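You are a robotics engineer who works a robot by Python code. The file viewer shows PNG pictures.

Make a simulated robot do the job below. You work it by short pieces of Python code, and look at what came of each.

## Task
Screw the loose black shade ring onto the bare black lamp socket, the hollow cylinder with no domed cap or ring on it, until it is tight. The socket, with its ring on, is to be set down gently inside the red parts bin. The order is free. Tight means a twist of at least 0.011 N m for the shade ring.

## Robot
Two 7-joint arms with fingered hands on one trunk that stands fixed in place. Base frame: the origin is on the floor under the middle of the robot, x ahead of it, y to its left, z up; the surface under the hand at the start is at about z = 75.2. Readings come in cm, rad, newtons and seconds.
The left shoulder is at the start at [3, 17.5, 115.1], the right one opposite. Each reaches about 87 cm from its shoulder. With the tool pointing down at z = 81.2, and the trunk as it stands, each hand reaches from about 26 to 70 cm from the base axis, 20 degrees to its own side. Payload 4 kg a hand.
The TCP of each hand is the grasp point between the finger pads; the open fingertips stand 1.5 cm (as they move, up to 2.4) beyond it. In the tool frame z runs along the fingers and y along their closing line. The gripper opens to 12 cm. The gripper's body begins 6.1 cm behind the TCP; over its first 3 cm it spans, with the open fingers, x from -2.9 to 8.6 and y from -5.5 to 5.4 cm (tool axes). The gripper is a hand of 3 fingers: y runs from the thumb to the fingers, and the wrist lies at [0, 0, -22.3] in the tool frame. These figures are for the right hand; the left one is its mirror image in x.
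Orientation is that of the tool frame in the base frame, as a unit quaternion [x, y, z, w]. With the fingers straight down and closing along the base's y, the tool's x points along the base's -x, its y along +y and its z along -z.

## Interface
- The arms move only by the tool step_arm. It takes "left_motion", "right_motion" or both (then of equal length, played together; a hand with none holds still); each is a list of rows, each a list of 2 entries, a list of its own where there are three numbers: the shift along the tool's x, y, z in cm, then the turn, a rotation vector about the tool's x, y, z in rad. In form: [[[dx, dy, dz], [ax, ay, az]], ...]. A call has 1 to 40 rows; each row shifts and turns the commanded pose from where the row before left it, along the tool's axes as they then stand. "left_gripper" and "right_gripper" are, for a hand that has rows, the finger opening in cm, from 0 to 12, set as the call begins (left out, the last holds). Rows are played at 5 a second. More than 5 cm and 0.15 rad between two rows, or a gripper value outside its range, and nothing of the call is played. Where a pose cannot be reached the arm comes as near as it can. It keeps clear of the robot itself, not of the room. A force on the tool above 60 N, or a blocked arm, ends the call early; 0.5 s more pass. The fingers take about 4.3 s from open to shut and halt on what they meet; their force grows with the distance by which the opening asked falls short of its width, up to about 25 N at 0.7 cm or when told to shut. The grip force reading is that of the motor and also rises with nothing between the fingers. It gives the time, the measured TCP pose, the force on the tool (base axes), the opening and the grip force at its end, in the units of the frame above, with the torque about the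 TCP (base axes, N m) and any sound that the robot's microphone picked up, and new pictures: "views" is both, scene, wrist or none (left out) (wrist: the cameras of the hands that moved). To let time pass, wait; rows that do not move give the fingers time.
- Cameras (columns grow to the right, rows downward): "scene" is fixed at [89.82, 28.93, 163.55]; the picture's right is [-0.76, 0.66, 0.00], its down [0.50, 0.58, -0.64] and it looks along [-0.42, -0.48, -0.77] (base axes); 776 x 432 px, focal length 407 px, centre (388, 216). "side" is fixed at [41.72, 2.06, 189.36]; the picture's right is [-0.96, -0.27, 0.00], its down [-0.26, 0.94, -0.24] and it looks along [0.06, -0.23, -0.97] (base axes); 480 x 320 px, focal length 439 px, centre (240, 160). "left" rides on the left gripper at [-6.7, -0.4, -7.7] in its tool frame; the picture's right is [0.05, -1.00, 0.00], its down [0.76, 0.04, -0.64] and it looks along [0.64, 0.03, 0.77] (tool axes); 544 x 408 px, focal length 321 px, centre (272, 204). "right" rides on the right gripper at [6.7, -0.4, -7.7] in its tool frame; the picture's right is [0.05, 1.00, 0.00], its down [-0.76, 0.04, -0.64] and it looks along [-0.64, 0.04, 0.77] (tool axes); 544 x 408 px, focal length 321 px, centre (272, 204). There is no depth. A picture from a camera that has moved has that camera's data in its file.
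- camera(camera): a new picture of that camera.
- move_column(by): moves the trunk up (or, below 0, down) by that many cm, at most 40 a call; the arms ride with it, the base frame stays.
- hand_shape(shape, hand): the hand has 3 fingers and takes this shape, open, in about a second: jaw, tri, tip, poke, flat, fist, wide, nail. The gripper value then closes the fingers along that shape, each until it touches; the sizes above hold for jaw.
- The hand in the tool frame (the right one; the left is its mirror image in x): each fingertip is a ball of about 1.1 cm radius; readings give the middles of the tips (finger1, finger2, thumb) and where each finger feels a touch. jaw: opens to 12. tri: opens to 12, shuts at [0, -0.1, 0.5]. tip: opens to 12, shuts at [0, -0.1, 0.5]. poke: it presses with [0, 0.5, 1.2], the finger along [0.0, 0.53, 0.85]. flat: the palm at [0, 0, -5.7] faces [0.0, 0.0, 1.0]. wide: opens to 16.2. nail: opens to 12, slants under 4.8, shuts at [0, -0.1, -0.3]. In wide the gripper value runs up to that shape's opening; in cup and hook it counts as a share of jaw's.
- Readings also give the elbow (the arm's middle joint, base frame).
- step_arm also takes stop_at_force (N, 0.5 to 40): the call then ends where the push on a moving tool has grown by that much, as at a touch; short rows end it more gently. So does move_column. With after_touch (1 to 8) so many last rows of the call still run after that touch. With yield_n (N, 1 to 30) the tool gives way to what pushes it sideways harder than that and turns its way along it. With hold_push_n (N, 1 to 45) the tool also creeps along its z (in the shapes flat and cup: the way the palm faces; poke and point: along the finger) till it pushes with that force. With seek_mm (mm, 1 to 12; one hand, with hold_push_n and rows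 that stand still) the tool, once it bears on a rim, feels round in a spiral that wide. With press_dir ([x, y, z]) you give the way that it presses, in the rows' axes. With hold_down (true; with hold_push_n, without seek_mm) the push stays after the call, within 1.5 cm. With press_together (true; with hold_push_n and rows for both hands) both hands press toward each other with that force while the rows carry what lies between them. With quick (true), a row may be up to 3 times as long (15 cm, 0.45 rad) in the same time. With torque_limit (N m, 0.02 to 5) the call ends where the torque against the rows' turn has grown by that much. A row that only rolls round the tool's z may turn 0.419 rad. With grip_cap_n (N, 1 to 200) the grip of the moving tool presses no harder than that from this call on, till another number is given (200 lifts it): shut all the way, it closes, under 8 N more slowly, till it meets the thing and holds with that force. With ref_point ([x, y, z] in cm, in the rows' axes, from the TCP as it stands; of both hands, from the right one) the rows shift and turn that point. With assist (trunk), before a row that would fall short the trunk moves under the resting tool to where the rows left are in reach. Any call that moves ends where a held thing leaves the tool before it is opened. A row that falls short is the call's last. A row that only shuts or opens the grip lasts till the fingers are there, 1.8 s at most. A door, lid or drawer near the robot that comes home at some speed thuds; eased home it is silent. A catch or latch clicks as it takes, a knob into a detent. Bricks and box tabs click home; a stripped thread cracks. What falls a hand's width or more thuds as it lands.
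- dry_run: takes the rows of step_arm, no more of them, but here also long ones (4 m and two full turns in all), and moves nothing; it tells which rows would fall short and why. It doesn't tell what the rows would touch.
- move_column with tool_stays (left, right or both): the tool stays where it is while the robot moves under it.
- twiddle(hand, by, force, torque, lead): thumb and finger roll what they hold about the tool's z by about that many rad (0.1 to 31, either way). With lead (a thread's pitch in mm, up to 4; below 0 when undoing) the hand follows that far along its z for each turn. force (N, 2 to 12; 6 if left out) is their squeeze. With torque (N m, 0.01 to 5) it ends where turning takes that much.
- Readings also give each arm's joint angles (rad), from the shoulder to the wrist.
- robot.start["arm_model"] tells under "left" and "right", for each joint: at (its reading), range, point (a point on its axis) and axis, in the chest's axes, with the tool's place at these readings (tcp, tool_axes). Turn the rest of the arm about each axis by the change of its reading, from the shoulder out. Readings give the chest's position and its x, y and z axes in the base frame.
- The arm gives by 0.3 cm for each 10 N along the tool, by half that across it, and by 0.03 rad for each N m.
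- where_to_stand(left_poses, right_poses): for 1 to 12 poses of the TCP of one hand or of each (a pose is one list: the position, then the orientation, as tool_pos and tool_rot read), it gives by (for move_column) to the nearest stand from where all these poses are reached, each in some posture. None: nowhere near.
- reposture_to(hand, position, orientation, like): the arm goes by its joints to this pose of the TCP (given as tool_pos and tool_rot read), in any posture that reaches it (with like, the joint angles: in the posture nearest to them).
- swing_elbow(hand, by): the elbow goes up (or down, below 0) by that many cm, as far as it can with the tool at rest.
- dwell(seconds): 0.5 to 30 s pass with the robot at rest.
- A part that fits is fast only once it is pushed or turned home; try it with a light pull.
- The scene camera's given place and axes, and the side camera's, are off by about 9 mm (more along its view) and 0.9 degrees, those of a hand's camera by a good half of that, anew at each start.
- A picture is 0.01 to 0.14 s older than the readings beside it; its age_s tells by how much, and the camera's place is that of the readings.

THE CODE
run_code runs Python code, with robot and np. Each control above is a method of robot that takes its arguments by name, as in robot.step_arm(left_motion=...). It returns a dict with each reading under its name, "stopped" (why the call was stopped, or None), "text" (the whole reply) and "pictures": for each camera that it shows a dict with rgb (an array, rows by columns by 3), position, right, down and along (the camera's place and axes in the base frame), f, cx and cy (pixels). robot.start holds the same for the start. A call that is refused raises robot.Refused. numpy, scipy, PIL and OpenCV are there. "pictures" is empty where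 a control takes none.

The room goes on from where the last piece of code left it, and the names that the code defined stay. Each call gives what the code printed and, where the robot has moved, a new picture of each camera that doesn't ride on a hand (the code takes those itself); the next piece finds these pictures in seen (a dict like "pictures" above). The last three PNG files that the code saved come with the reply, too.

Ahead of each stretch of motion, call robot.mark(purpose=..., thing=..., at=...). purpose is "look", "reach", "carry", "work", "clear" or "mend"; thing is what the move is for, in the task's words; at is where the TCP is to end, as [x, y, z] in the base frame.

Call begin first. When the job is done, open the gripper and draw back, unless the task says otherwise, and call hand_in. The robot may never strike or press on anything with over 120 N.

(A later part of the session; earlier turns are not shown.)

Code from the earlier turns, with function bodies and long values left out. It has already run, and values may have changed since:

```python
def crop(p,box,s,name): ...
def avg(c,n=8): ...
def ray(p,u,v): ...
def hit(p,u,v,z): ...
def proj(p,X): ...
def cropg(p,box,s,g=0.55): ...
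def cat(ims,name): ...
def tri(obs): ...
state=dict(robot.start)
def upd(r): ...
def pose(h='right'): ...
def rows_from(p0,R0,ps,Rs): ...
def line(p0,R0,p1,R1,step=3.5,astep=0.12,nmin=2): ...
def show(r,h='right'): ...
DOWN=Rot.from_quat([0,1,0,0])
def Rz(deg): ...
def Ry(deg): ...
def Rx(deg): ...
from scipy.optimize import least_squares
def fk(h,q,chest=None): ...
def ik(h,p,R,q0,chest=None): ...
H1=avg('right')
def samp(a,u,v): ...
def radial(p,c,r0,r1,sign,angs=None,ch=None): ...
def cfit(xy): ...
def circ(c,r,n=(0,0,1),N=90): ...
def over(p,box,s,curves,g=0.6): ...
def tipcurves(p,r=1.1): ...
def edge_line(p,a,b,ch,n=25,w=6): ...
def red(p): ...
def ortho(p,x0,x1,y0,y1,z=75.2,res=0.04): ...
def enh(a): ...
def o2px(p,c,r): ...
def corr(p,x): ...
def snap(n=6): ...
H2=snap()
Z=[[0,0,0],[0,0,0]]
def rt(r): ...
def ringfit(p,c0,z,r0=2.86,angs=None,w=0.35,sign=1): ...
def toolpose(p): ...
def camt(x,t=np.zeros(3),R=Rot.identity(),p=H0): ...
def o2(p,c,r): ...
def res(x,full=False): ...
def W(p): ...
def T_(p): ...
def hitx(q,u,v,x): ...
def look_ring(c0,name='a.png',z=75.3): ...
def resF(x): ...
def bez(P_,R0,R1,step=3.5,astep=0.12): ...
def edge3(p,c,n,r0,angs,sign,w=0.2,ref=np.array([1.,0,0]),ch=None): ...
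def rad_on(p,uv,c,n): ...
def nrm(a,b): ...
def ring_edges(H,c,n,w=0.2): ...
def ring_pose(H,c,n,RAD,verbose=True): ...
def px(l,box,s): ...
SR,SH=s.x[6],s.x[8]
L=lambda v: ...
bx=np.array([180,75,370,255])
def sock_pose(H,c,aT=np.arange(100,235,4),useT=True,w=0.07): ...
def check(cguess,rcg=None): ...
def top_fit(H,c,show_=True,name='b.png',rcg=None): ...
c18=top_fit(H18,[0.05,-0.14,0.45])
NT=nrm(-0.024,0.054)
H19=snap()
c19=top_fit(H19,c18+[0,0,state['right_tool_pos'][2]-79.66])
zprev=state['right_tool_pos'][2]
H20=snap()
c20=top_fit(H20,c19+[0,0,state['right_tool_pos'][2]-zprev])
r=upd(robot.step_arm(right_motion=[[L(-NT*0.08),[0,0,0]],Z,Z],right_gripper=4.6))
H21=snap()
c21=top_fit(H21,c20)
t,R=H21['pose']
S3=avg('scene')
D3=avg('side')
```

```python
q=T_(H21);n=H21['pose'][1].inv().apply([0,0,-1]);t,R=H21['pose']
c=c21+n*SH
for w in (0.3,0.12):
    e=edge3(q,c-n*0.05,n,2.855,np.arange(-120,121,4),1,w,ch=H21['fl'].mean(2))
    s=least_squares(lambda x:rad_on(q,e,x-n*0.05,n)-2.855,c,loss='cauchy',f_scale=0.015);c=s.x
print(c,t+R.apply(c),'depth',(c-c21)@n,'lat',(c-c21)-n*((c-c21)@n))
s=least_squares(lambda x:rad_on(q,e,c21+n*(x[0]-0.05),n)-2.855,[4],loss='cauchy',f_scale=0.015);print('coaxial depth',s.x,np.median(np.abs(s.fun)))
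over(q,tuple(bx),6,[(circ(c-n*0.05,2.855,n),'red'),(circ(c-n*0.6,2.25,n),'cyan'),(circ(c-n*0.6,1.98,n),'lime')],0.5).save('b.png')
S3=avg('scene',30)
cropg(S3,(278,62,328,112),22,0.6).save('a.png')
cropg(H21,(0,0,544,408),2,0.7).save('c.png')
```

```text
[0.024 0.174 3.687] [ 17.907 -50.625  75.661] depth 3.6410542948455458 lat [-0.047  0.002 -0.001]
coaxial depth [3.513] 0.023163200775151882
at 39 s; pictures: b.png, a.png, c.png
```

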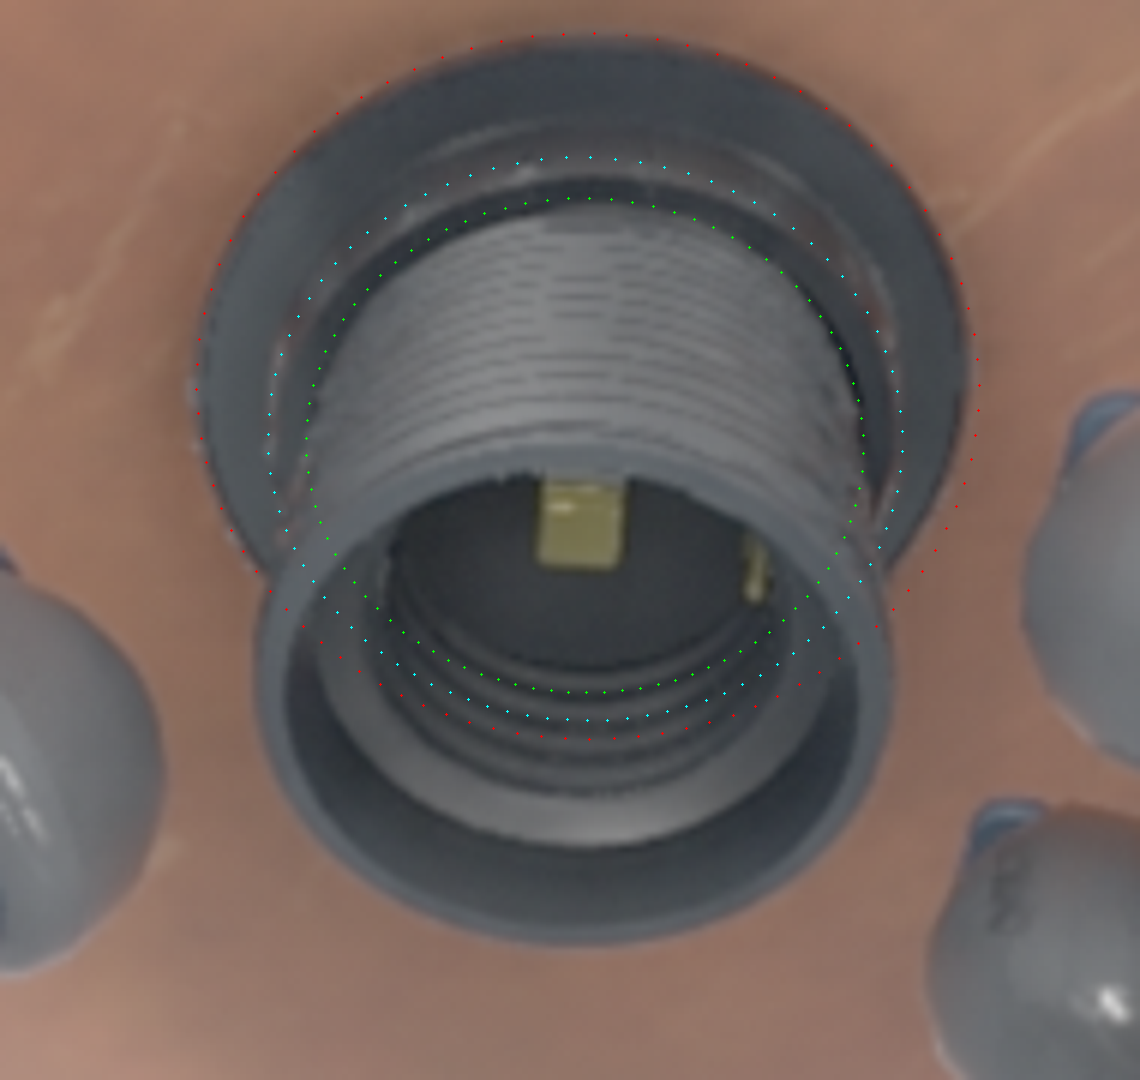

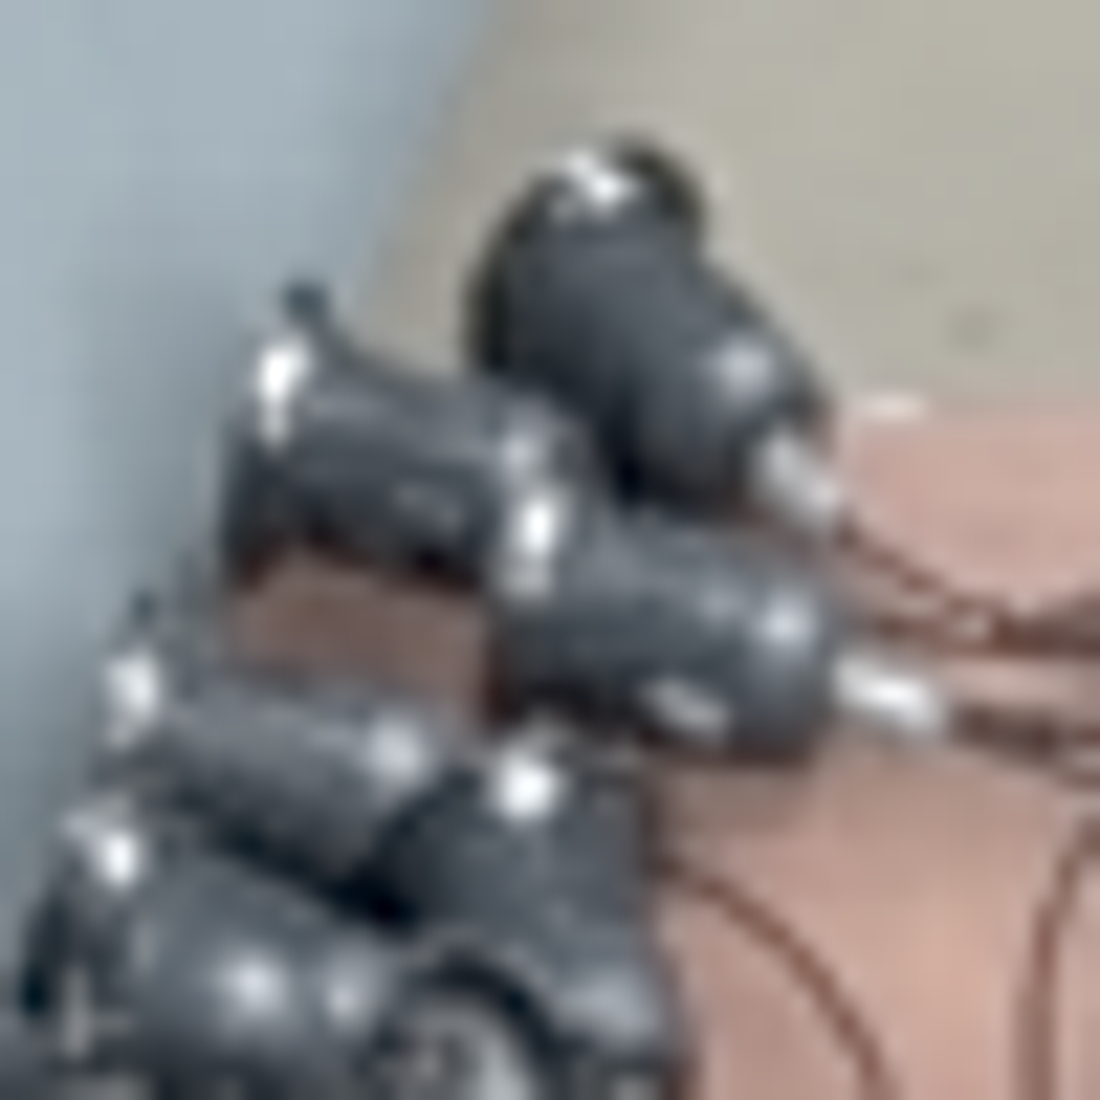

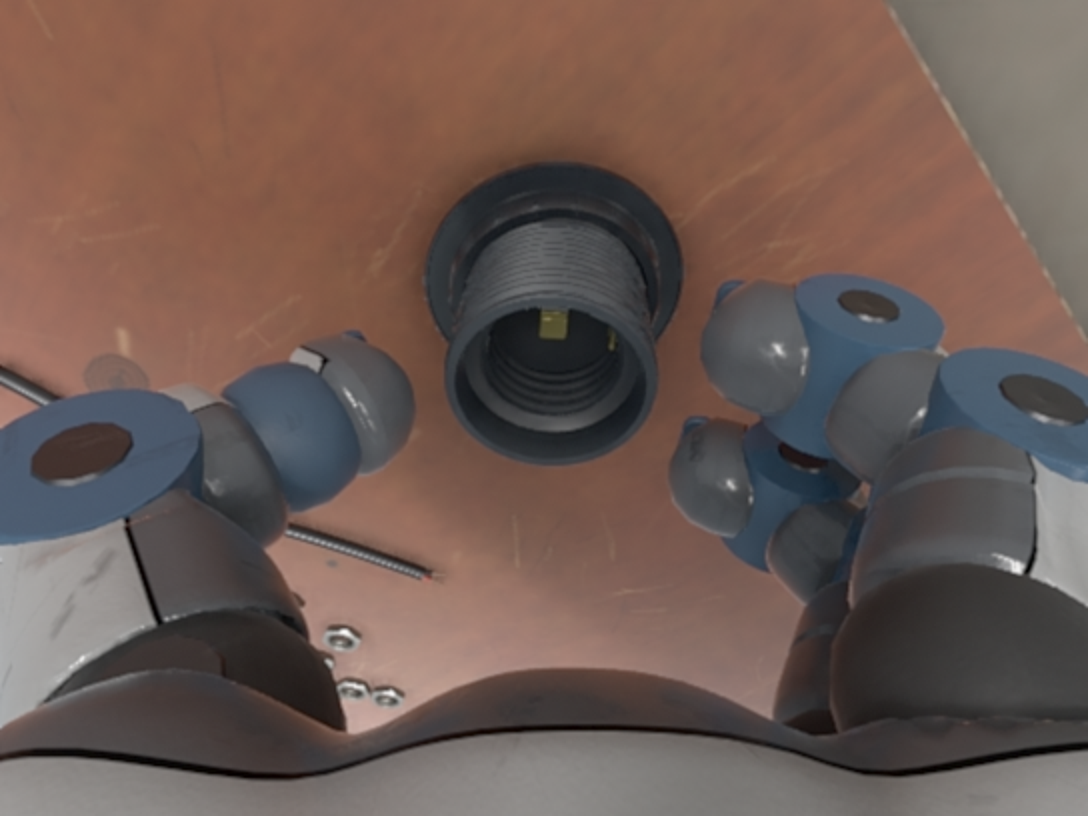

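```python
H21=snap(20);q=T_(H21)
def flange_fit(H,c,angs=np.arange(-122,123,3),tilt=False,ch=None):
    q=T_(H);n0=H['pose'][1].inv().apply([0,0,-1]);n=n0.copy();c=np.array(c,float)
    ch=H['fl'][...,0] if ch is None else ch
    for w in (0.3,0.15,0.1):
        e=edge3(q,c-n*0.03,n,2.855,angs,1,w,ch=ch)
        if tilt:
            s=least_squares(lambda x:rad_on(q,e,x[:3]-nrm(*x[3:])*0.03,nrm(*x[3:]))-RF,np.r_[c,n[:2]],loss='cauchy',f_scale=0.015);c=s.x[:3];n=nrm(*s.x[3:])
        else:
            s=least_squares(lambda x:rad_on(q,e,x-n*0.03,n)-RF,c,loss='cauchy',f_scale=0.015);c=s.x
    return c,n,np.median(np.abs(s.fun)),e
RF=2.87
for H,c0,an in ((H1,[0,0,7.3],np.arange(-122,123,3)),(H2,[0.1,-0.15,1.6],np.arange(-122,123,3)),(H21,c,np.arange(-122,123,3))):
  for tl in (False,True):
    a,b,e_,E=flange_fit(H,c0,an,tl);t,R=H['pose'];print(a,b,round(e_,4),'world',t+R.apply(a),R.apply(b))
a,b,e_,E=flange_fit(H21,c,tilt=False);print('depth',(a-c21)@n,(a-c21)-n*((a-c21)@n))
bx2=(200,70,350,190)
im=over(q,bx2,8,[(circ(a-b*0.03,RF,b),'red'),(circ(a-b*0.6,2.25,b),'cyan'),(circ(a-b*0.6,1.98,b),'lime')],0.5);im.save('b.png')
cropg(H21,bx2,8,0.5).save('a.png')
```

```text
[-0.14   0.179  7.306] [-0.005 -0.003  1.   ] 0.005 world [ 45.935 -45.013  75.204] [-0. -0. -1.]
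[-0.149  0.179  7.32 ] [-0.015  0.001  1.   ] 0.0033 world [ 45.943 -45.008  75.19 ] [ 0.006  0.008 -1.   ]
[-0.038 -0.02   1.645] [ 0.007 -0.002  1.   ] 0.005 world [ 45.83  -44.99   75.166] [-0. -0. -1.]
[-0.058 -0.019  1.653] [-0.013  0.002  1.   ] 0.0032 world [ 45.847 -44.979  75.157] [ 0.015  0.014 -1.   ]
[-0.037  0.161  3.806] [-0.024  0.051  0.998] 0.0196 world [ 17.963 -50.649  75.54 ] [-0.  0. -1.]
[-0.013  0.163  3.894] [ 0.031 -0.018  0.999] 0.0032 world [ 17.936 -50.649  75.453] [-0.06  -0.065 -0.996]
depth 3.7615560349212687 [-0.105 -0.018 -0.002]
at 39 s; pictures: b.png, a.png
```

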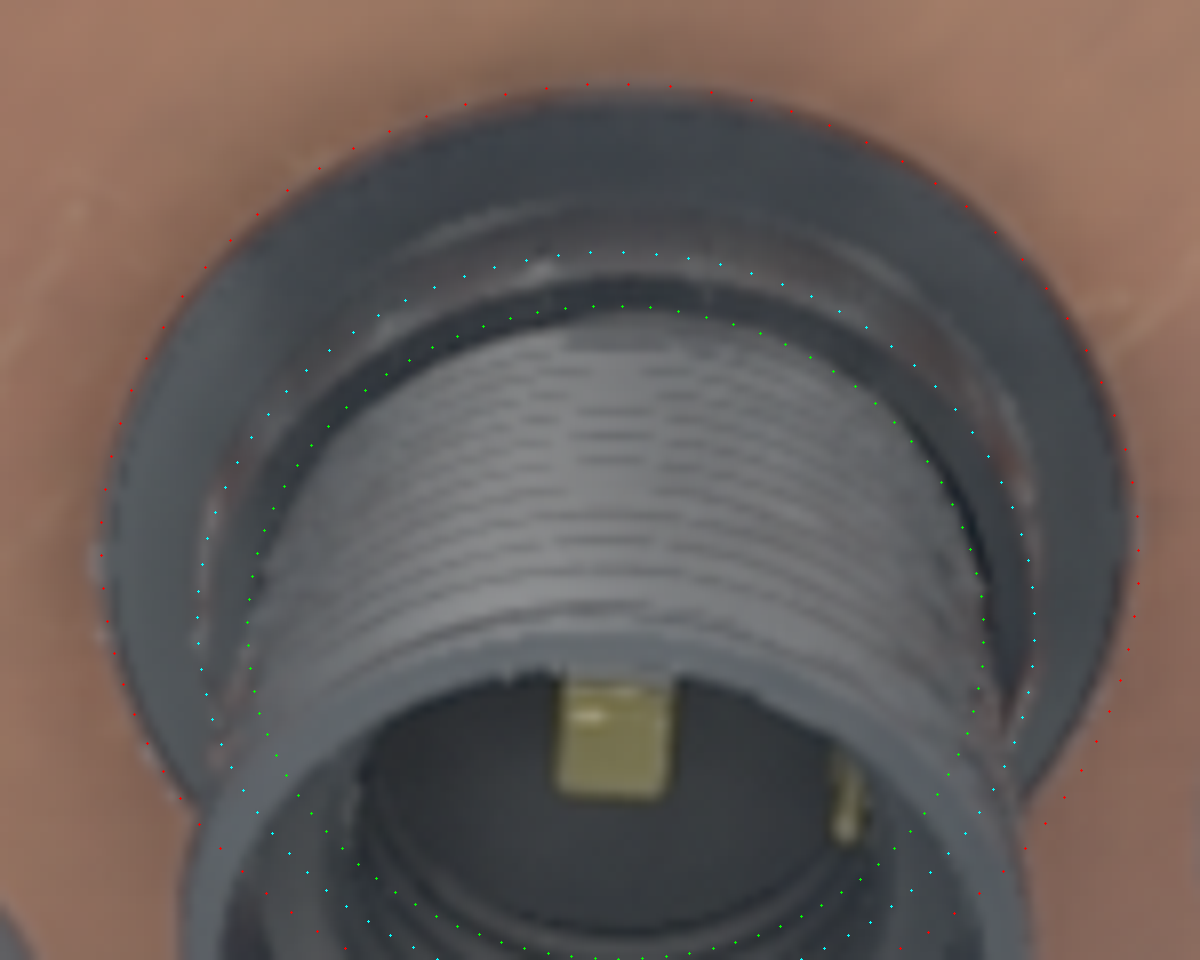

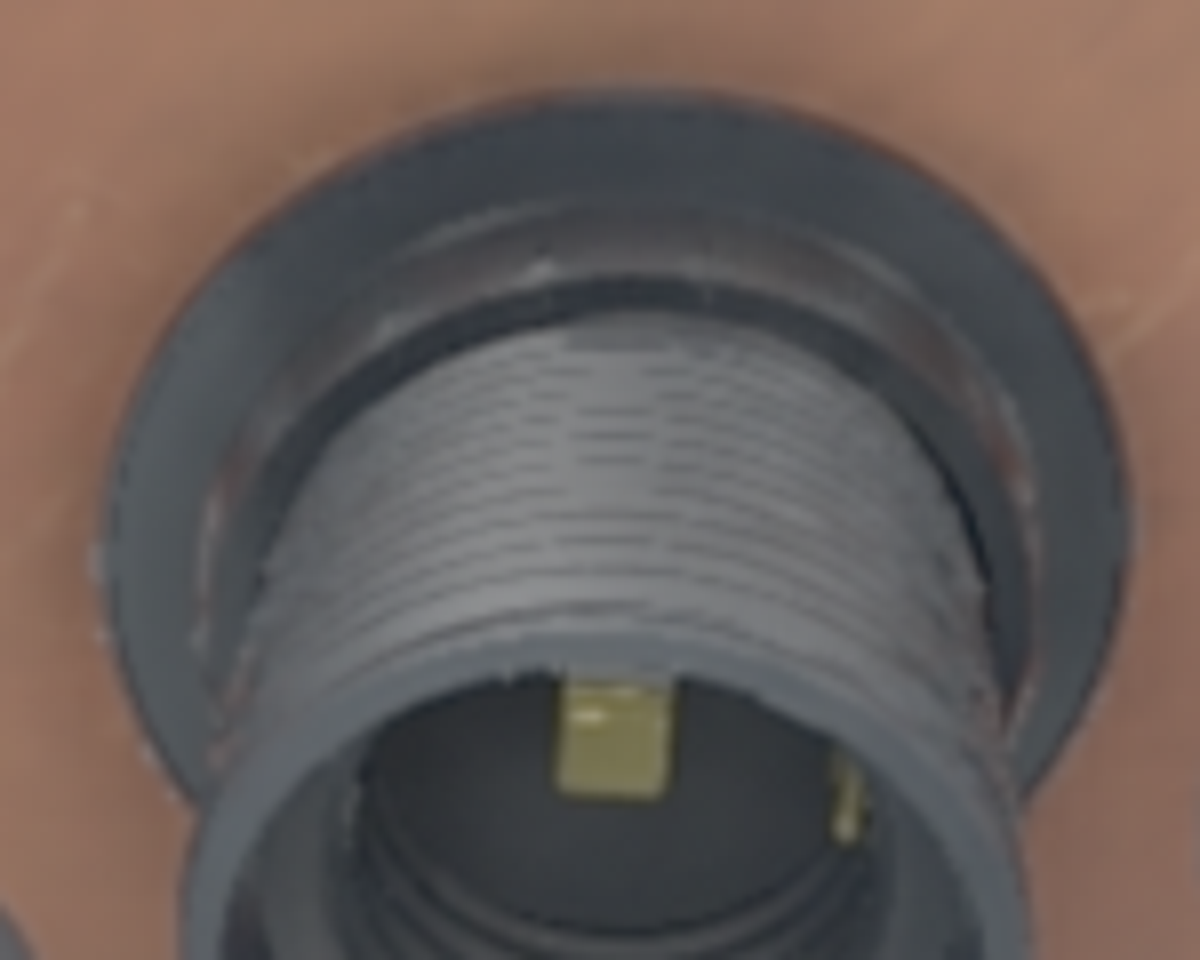

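```python
ringw=np.array([17.92,-50.64])
RV=Rz(-8)*DOWN
tgt=np.r_[ringw,77.1]+RV.apply([0,0.2,0])
robot.mark(purpose='mend',thing='shade ring, by its flange',at=[float(tgt[0]),float(tgt[1]),76.1])
p0,R0=pose()
r=upd(robot.step_arm(right_motion=line(p0,R0,tgt,RV,step=0.8),right_gripper=5.15));rt(r)
def look2(c0w,tilt=True,angs=np.arange(-75,50,3)):
    H=snap();t,R=H['pose'];q=T_(H)
    a,b,e_,E=flange_fit(H,R.inv().apply(np.array(c0w)-t),angs,tilt);print('ring',a,b,round(e_,4),'world',t+R.apply(a),R.apply(b))
    c=top_fit(H,R.inv().apply(np.array(SW)-t),False);print('top',c,t+R.apply(c))
    n=R.inv().apply([0,0,-1])
    over(q,(100,70,460,330),3,[(circ(a-b*0.03,RF,b),'red'),(circ(c,SR,n),'lime')],0.55).save('a.png');return H
SW=[17.87,-50.63,79.32]
H22=look2([17.93,-50.64,75.45])
```

```text
t: 40.6
right_tool_pos: [17.82, -50.31, 77.2]
right_tool_rot: [0.068, 0.998, -0.001, -0.001]
right_wrist_force: [0.6, 0.0, -1.0]
right_ft_torque: [-0.01, -0.02, 0.04]
right_grip_width: 5.14
right_grasp_force: 0.0
right_shape: nail
right_fingertips: [[1.46, 3.64, -0.2], [-1.48, 3.56, -0.22], [-0.04, -3.82, -0.36]]
right_joint angles: [1.058, 0.695, -0.152, 2.058, -0.532, 0.084, -2.068]
right_elbow: [14.12, -45.13, 129.76]
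right joints allow a turn about the tool's z of: [6.283, -1.571]
ring [-0.129 -0.335  1.674] [ 0.05  -0.081  0.995] 0.0031 world [ 17.899 -50.662  75.526] [-0.062 -0.075 -0.995]
top [-0.068 -0.315 -2.177] [ 17.849 -50.627  79.378]
at 41 s; pictures: scene, side, a.png
```

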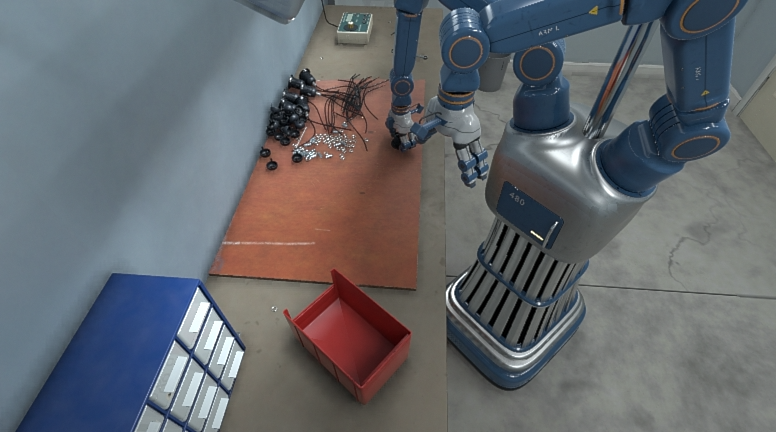

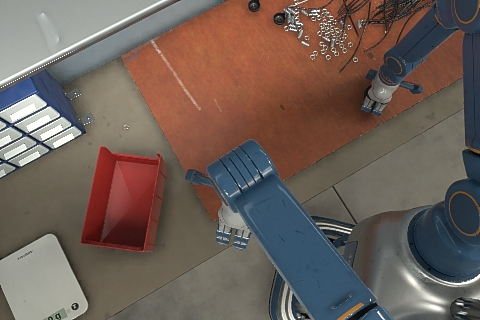

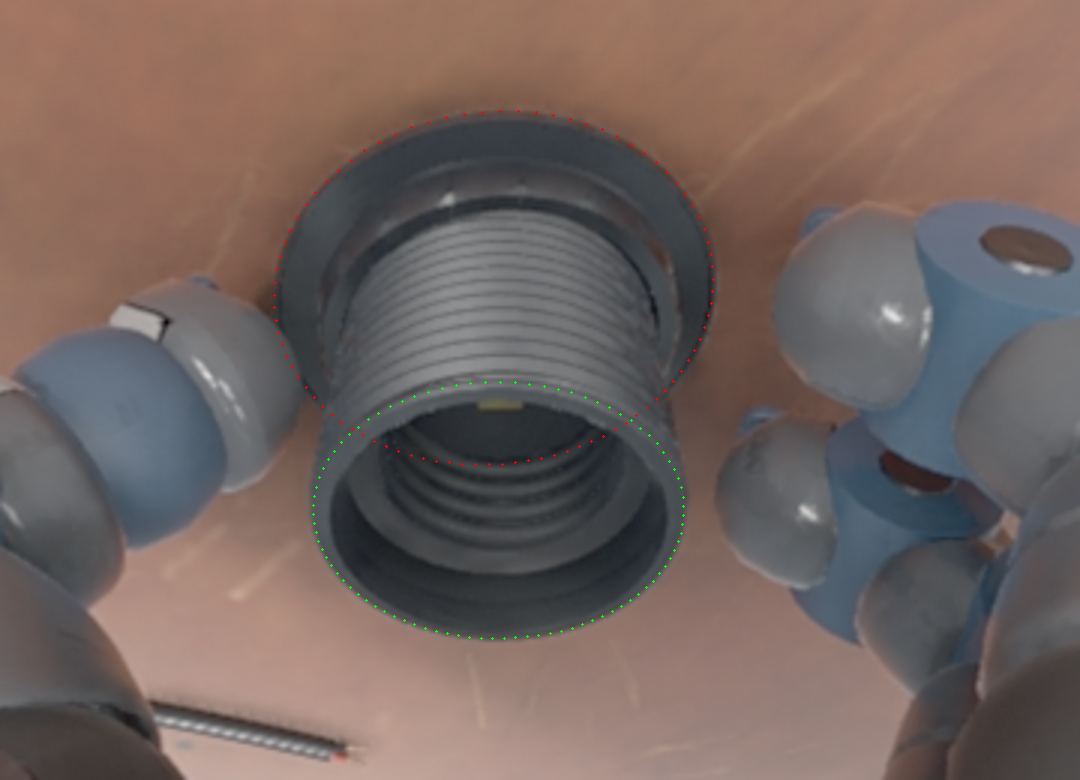

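```python
r=upd(robot.step_arm(right_motion=[[[-0.05,-0.1,0.35],[0,0,0]],[[-0.04,-0.1,0.35],[0,0,0]],[[0,0,0.15],[0,0,0]],Z,Z,Z]+[[[0.0,-0.12,0],[0,0,0]]]*4+[Z]*2,hold_push_n=2));rt(r)
H23=look2([17.9,-50.75,75.35])
```

```text
t: 43.5
right_tool_pos: [17.91, -51.0, 76.37]
right_tool_rot: [0.069, 0.998, -0.003, 0.0]
right_wrist_force: [0.6, 1.0, 2.8]
right_mean force: [-0.06, 1.14, 2.58]
right_ft_torque: [-0.07, 0.01, 0.03]
right_grip_width: 5.17
right_grasp_force: 0.1
right_shape: nail
right_fingertips: [[1.46, 3.64, -0.2], [-1.48, 3.56, -0.22], [-0.1, -3.82, -0.41]]
right_touch: [[0.87, 3.09, 0.88], -, [0.05, -3.79, 1.15]]
right_joint angles: [1.075, 0.724, -0.14, 2.021, -0.538, 0.087, -2.07]
right_elbow: [14.21, -46.14, 128.67]
right joints allow a turn about the tool's z of: [6.283, -1.571]
ring [0.006 0.345 1.108] [-0.021  0.001  1.   ] 0.0016 world [ 17.951 -50.664  75.26 ] [ 0.021 -0.008 -1.   ]
top [ 0.007  0.373 -3.007] [ 17.955 -50.612  79.375]
at 44 s; pictures: scene, side, a.png
```

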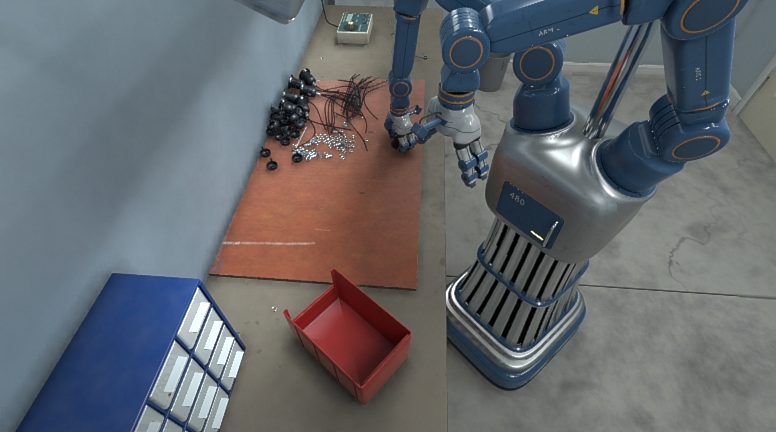

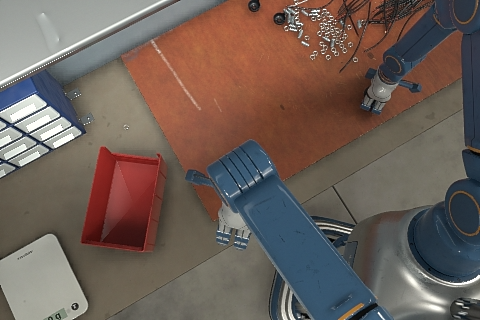

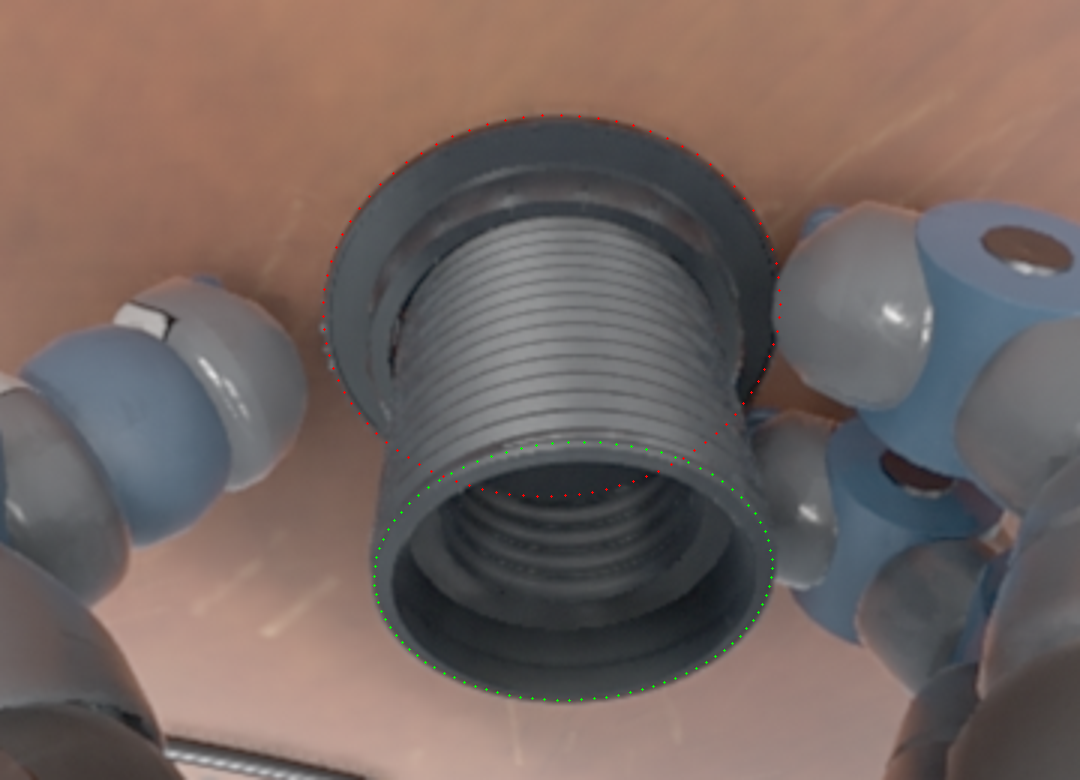

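```python
r=upd(robot.step_arm(right_motion=[[[0,0.15,-0.15],[0.008,0,0]],[[0,0.25,0],[0.014,0,0]],[[0,0.18,0.05],[0.008,0,0]]]+[Z]*8,right_gripper=4.8,hold_push_n=3));rt(r)
H24=look2([17.95,-50.66,75.25])
```

```text
t: 45.9
right_tool_pos: [17.96, -50.46, 76.08]
right_tool_rot: [0.068, 0.998, -0.016, -0.002]
right_wrist_force: [0.4, 0.5, 2.9]
right_mean force: [0.24, -0.19, 2.47]
right_ft_torque: [-0.07, -0.02, 0.0]
right_grip_width: 4.82
right_grasp_force: 0.1
right_shape: nail
right_fingertips: [[1.48, 3.38, -0.37], [-1.51, 3.45, -0.31], [0.09, -3.59, -0.52]]
right_touch: [-, -, [-0.06, -3.49, 0.9]]
right_joint angles: [0.986, 0.738, -0.23, 2.053, -0.529, 0.021, -2.037]
right_elbow: [15.89, -45.13, 128.69]
right joints allow a turn about the tool's z of: [6.283, -1.92]
ring [ 0.015 -0.237  0.809] [-0.03   0.043  0.999] 0.0014 world [ 17.908 -50.718  75.279] [ 0.029  0.007 -1.   ]
top [ 0.024 -0.328 -3.27 ] [ 17.912 -50.678  79.358]
at 46 s; pictures: scene, side, a.png
```

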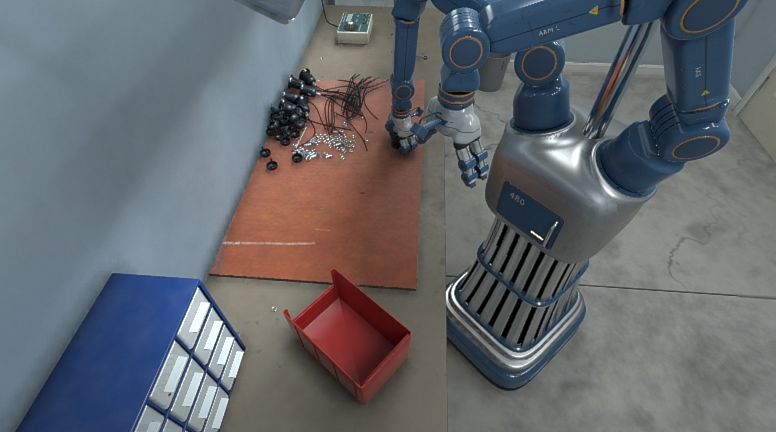

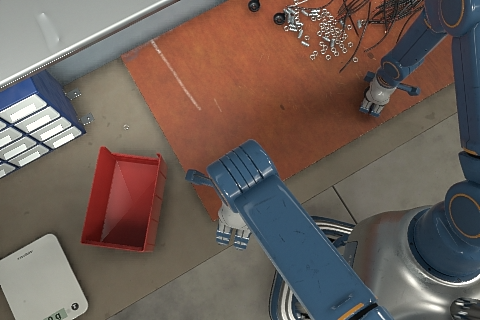

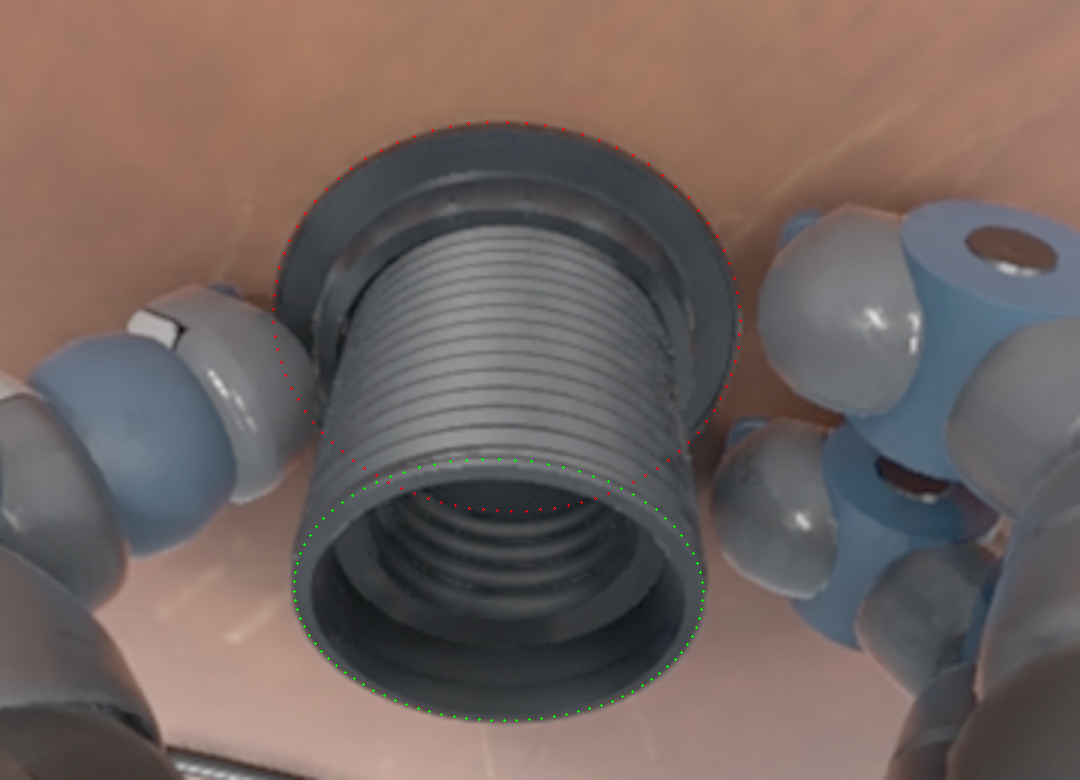

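```python
r=upd(robot.step_arm(right_motion=[[[0,0,0],[0.008,0,0]]]*2+[Z]*2,hold_push_n=4,ref_point=[0,-3.5,0.95]));rt(r)
r=upd(robot.step_arm(right_motion=[Z]*4,right_gripper=0,grip_cap_n=5,hold_push_n=3));rt(r)
H25=look2([17.95,-50.66,75.25])
```

```text
t: 47.2
right_tool_pos: [18.0, -50.31, 75.98]
right_tool_rot: [0.068, 0.998, -0.02, -0.001]
right_wrist_force: [0.0, -0.5, 4.9]
right_mean force: [-0.22, -0.29, 3.95]
right_ft_torque: [0.14, -0.01, 0.04]
right_grip_width: 4.79
right_grasp_force: 0.0
right_shape: nail
right_fingertips: [[1.55, 3.39, -0.39], [-1.46, 3.4, -0.4], [0.09, -3.59, -0.52]]
right_touch: [[1.49, 3.43, 0.7], [-1.52, 3.33, 0.67], -]
right_joint angles: [0.962, 0.74, -0.255, 2.061, -0.525, 0.002, -2.03]
right_elbow: [16.66, -44.82, 128.74]
right joints allow a turn about the tool's z of: [6.283, -3.316]
t: 48.6
right_tool_pos: [17.99, -50.32, 76.02]
right_tool_rot: [0.068, 0.997, -0.022, -0.001]
right_wrist_force: [0.0, -1.0, 3.5]
right_mean force: [0.42, 0.65, 2.69]
right_ft_torque: [0.15, -0.01, 0.0]
right_grip_width: 4.2
right_grasp_force: 4.9
right_shape: nail
right_fingertips: [[1.56, 3.27, -0.3], [-1.59, 3.09, -0.28], [-0.07, -3.29, -0.47]]
right_touch: [[1.19, 2.93, 0.72], [-1.08, 2.77, 0.7], [0.01, -2.57, 0.3]]
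right_joint angles: [0.96, 0.74, -0.258, 2.063, -0.527, 0.0, -2.028]
right_elbow: [16.3, -44.86, 128.91]
right joints allow a turn about the tool's z of: [6.283, -3.316]
ring [-0.026 -0.189  0.844] [-0.034  0.045  0.998] 0.0012 world [ 17.986 -50.548  75.186] [ 0.035 -0.004 -0.999]
top [ 0.038 -0.316 -3.286] [ 17.926 -50.483  79.317]
at 49 s; pictures: scene, side, a.png
```

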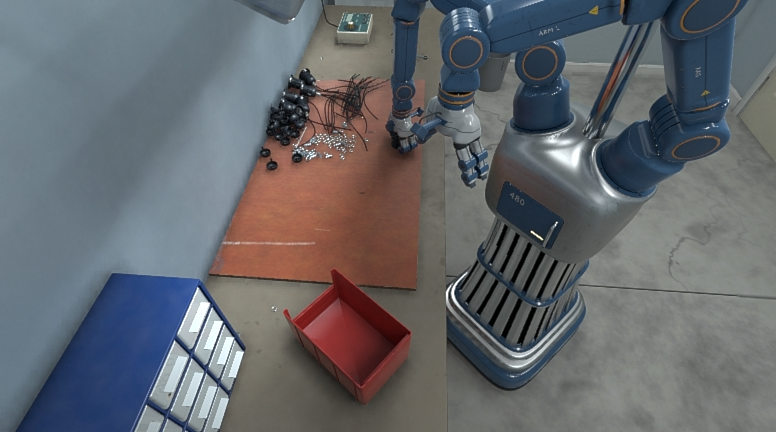

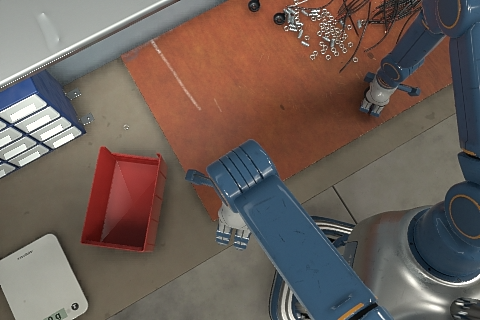

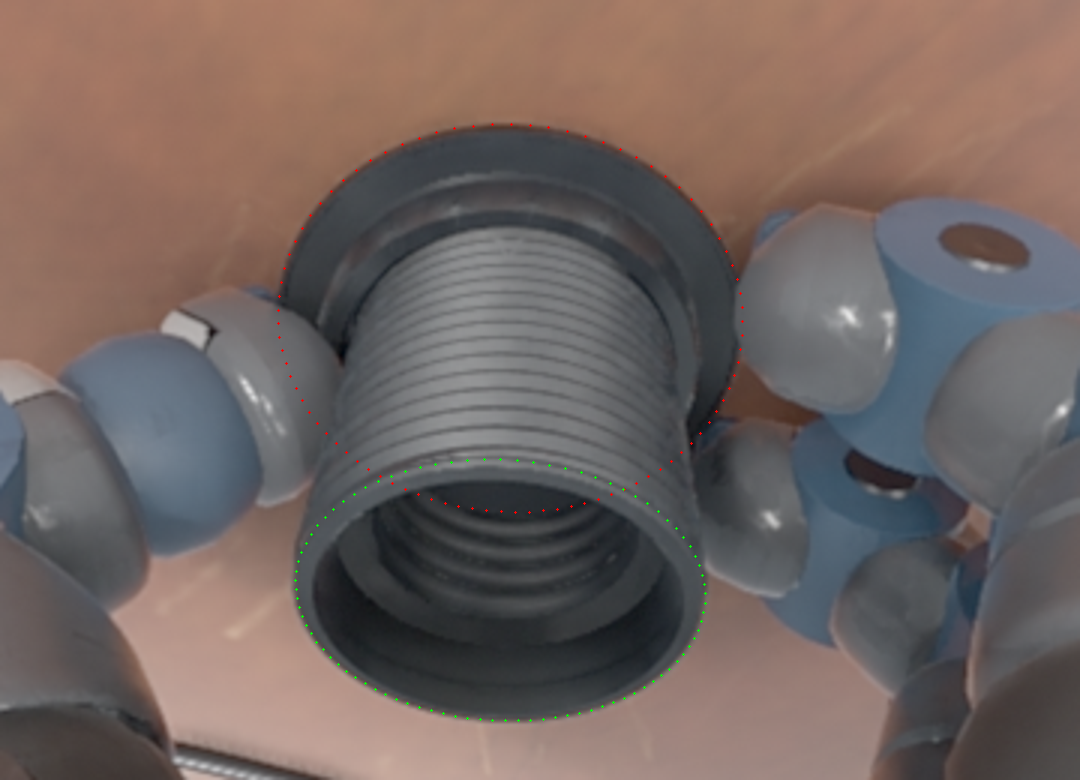

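```python
robot.mark(purpose='mend',thing='shade ring, back up to the top of the socket',at=[17.95,-50.4,79.8])
NT=nrm(0,0.044)
r=upd(robot.step_arm(right_motion=[[L(-NT*d),[0,0,0]] for d in (0.12,0.2,0.25,0.3,0.25)]+[Z]*2));rt(r)
H26=look2([17.95,-50.6,76.15])
```

```text
t: 50.1
right_tool_pos: [17.96, -50.45, 77.05]
right_tool_rot: [0.068, 0.997, -0.023, -0.001]
right_wrist_force: [0.5, 0.2, -0.2]
right_mean force: [-0.08, -0.29, 0.04]
right_ft_torque: [-0.03, 0.03, -0.03]
right_grip_width: 4.2
right_grasp_force: 4.8
right_shape: nail
right_fingertips: [[1.56, 3.27, -0.3], [-1.59, 3.09, -0.28], [-0.07, -3.29, -0.47]]
right_touch: [[0.94, 2.54, 0.64], [-0.86, 2.4, 0.68], [-0.01, -2.55, 0.33]]
right_joint angles: [0.953, 0.709, -0.258, 2.08, -0.529, 0.012, -2.026]
right_elbow: [16.39, -44.59, 129.86]
right joints allow a turn about the tool's z of: [6.283, -3.316]
ring [-0.086 -0.203  0.966] [-0.04   0.024  0.999] 0.0029 world [ 18.012 -50.707  76.094] [ 0.038 -0.028 -0.999]
top [ 0.018 -0.297 -2.239] [ 17.913 -50.639  79.301]
at 50 s; pictures: scene, side, a.png
```

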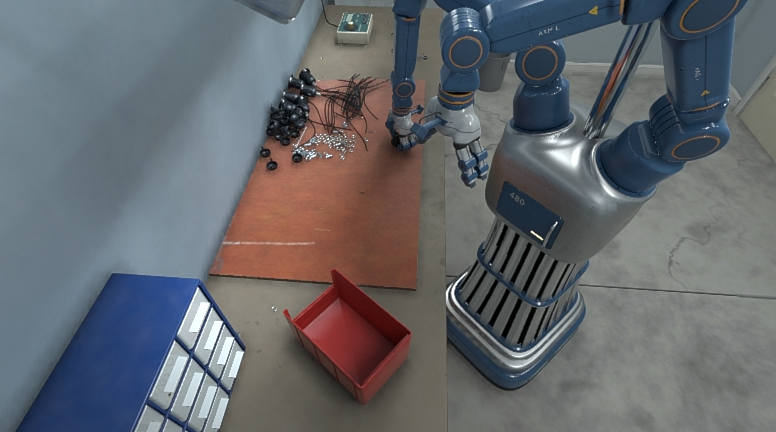

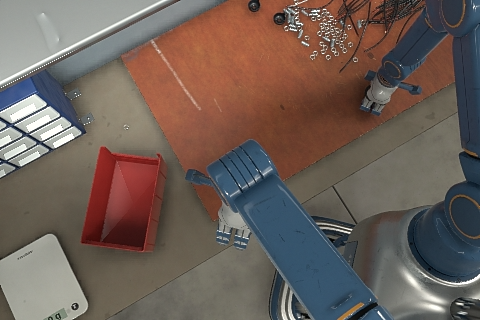

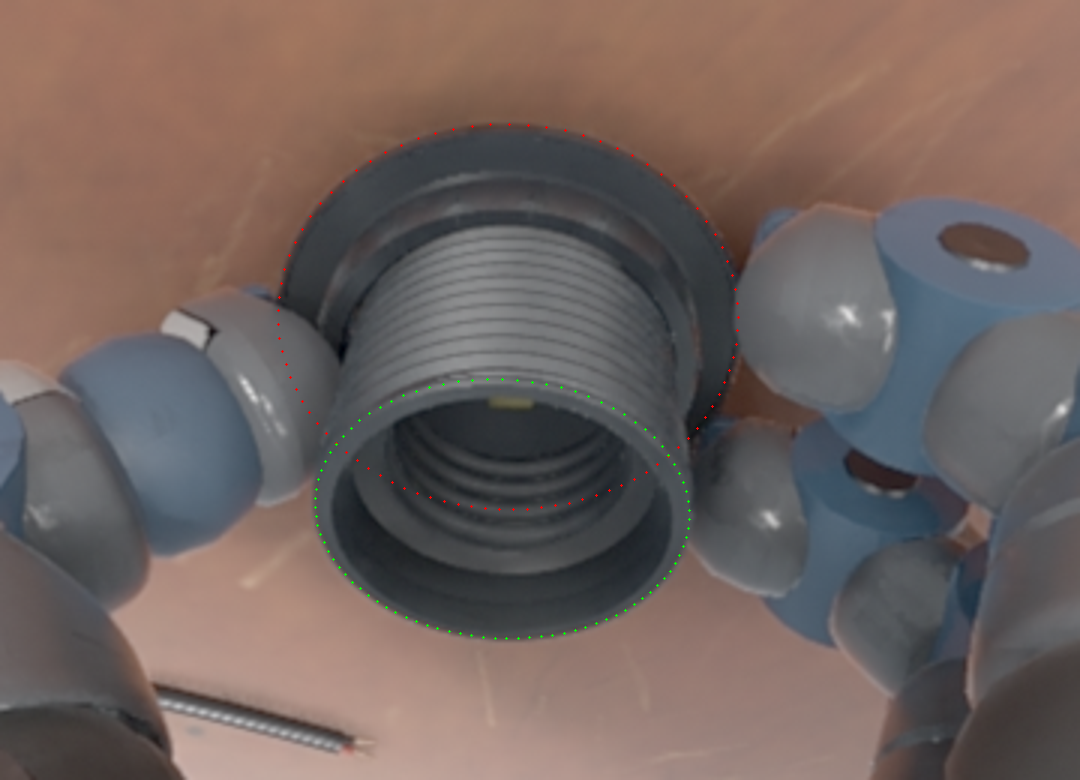

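```python
r=upd(robot.step_arm(right_motion=[[L(-NT*d),[0,0,0]] for d in [0.15,0.25]+[0.3]*7+[0.2,0.1]]+[Z]*2));rt(r)
H27=look2([17.95,-50.6,78.95])
```

```text
t: 52.8
right_tool_pos: [17.87, -50.57, 79.87]
right_tool_rot: [0.068, 0.997, -0.023, -0.002]
right_wrist_force: [0.5, -0.2, -0.3]
right_mean force: [0.21, 0.08, 0.18]
right_ft_torque: [-0.02, 0.02, 0.0]
right_grip_width: 4.2
right_grasp_force: 4.6
right_shape: nail
right_fingertips: [[1.56, 3.27, -0.3], [-1.59, 3.09, -0.28], [-0.07, -3.29, -0.47]]
right_touch: [[0.87, 2.53, 0.72], [-0.88, 2.4, 0.74], [0.02, -2.67, 0.28]]
right_joint angles: [0.962, 0.616, -0.237, 2.124, -0.541, 0.065, -2.03]
right_elbow: [14.68, -43.92, 132.25]
right joints allow a turn about the tool's z of: [6.283, -1.745]
ring [ 0.005 -0.185  0.621] [-0.095  0.064  0.993] 0.0027 world [ 17.835 -50.781  79.259] [ 0.096  0.005 -0.995]
top [ 0.029 -0.182  0.54 ] [ 17.813 -50.771  79.339]
at 53 s; pictures: scene, side, a.png
```

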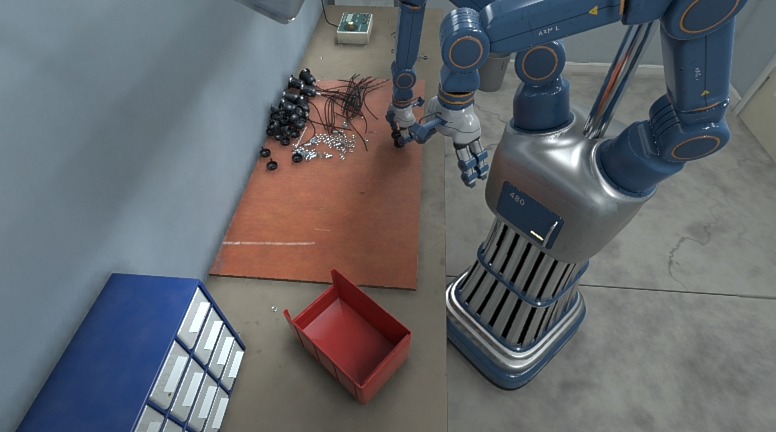

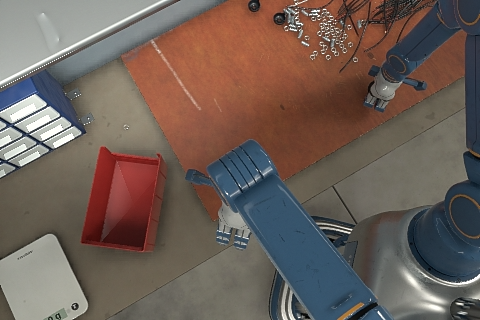

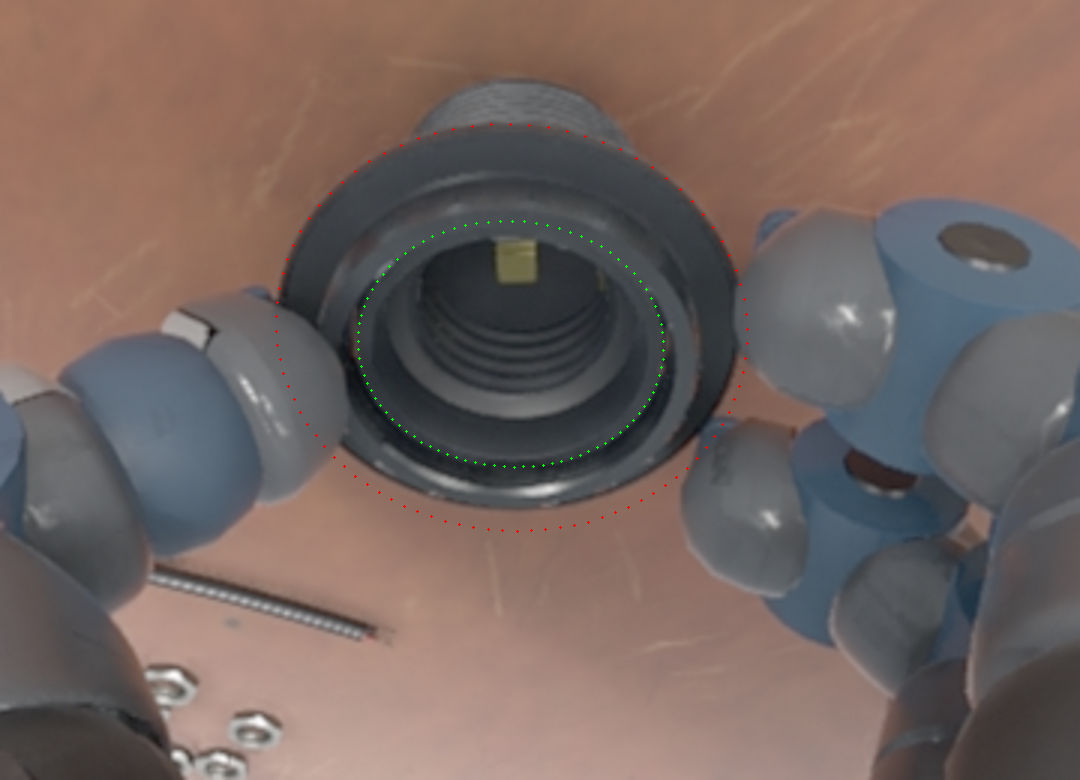

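```python
robot.mark(purpose='work',thing='shade ring onto the bare lamp socket',at=[17.9,-50.6,79.4])
REF=[0.02,-0.18,0.87]
def turn_rows(total,n_ax=None,amax=0.145,lead=0.0):
    n_ax=NT if n_ax is None else n_ax
    ramp=np.array([0.35,0.7]);k=max(0,int(np.ceil(abs(total)/amax-2*ramp.sum())));w=np.r_[ramp,np.ones(k),ramp[::-1]];a=w/w.sum()*total
    return [[L(n_ax*lead*x/(2*np.pi)),L(n_ax*x)] for x in a]
rows=turn_rows(1.6,lead=2.2)
rows=[[L(-NT*0.16),[0,0,0]]]+rows+[Z]*2
r=upd(robot.step_arm(right_motion=rows,ref_point=REF,stop_at_force=3));rt(r)
def look3(name='a.png'):
    global SW
    H=snap();t,R=H['pose'];q=T_(H);n=R.inv().apply([0,0,-1])
    g=np.array(REF);g=g+n*((t+R.apply(g))[2]-79.33)
    c=top_fit(H,g,False);print('top',c,t+R.apply(c),'depth',round((np.array(REF)-c)@n,2),'yaw',round(np.degrees(np.arctan2(*(-R.apply([1,0,0]))[[1,0]])),1),'n',n)
    over(q,(130,60,430,300),4,[(circ(c,SR,n,N=30),'lime')],0.55).save(name);return H
H28=look3()
```

```text
t: 55.8
right_tool_pos: [17.98, -50.7, 79.55]
right_tool_rot: [0.722, 0.691, -0.017, -0.015]
right_wrist_force: [0.7, -0.4, -0.5]
right_ft_torque: [-0.01, 0.02, -0.01]
right_grip_width: 3.51
right_grasp_force: 0.0
right_shape: nail
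right_fingertips: [[1.53, 2.77, -0.41], [-1.54, 2.7, -0.33], [-0.03, -2.76, -0.62]]
right_joint angles: [0.857, 0.66, -0.356, 2.061, 0.136, 0.154, -1.19]
right_elbow: [16.98, -43.18, 131.63]
right joints allow a turn about the tool's z of: [5.236, -2.967]
stopped in row 13 (right hand): the held thing left the tool; the commanded pose is now the measured one
top [ 0.467 -0.051 -0.161] [ 17.957 -50.23   79.711] depth 1.02 yaw -92.5 n [0.004 0.045 0.999]
at 56 s; pictures: scene, side, a.png
```

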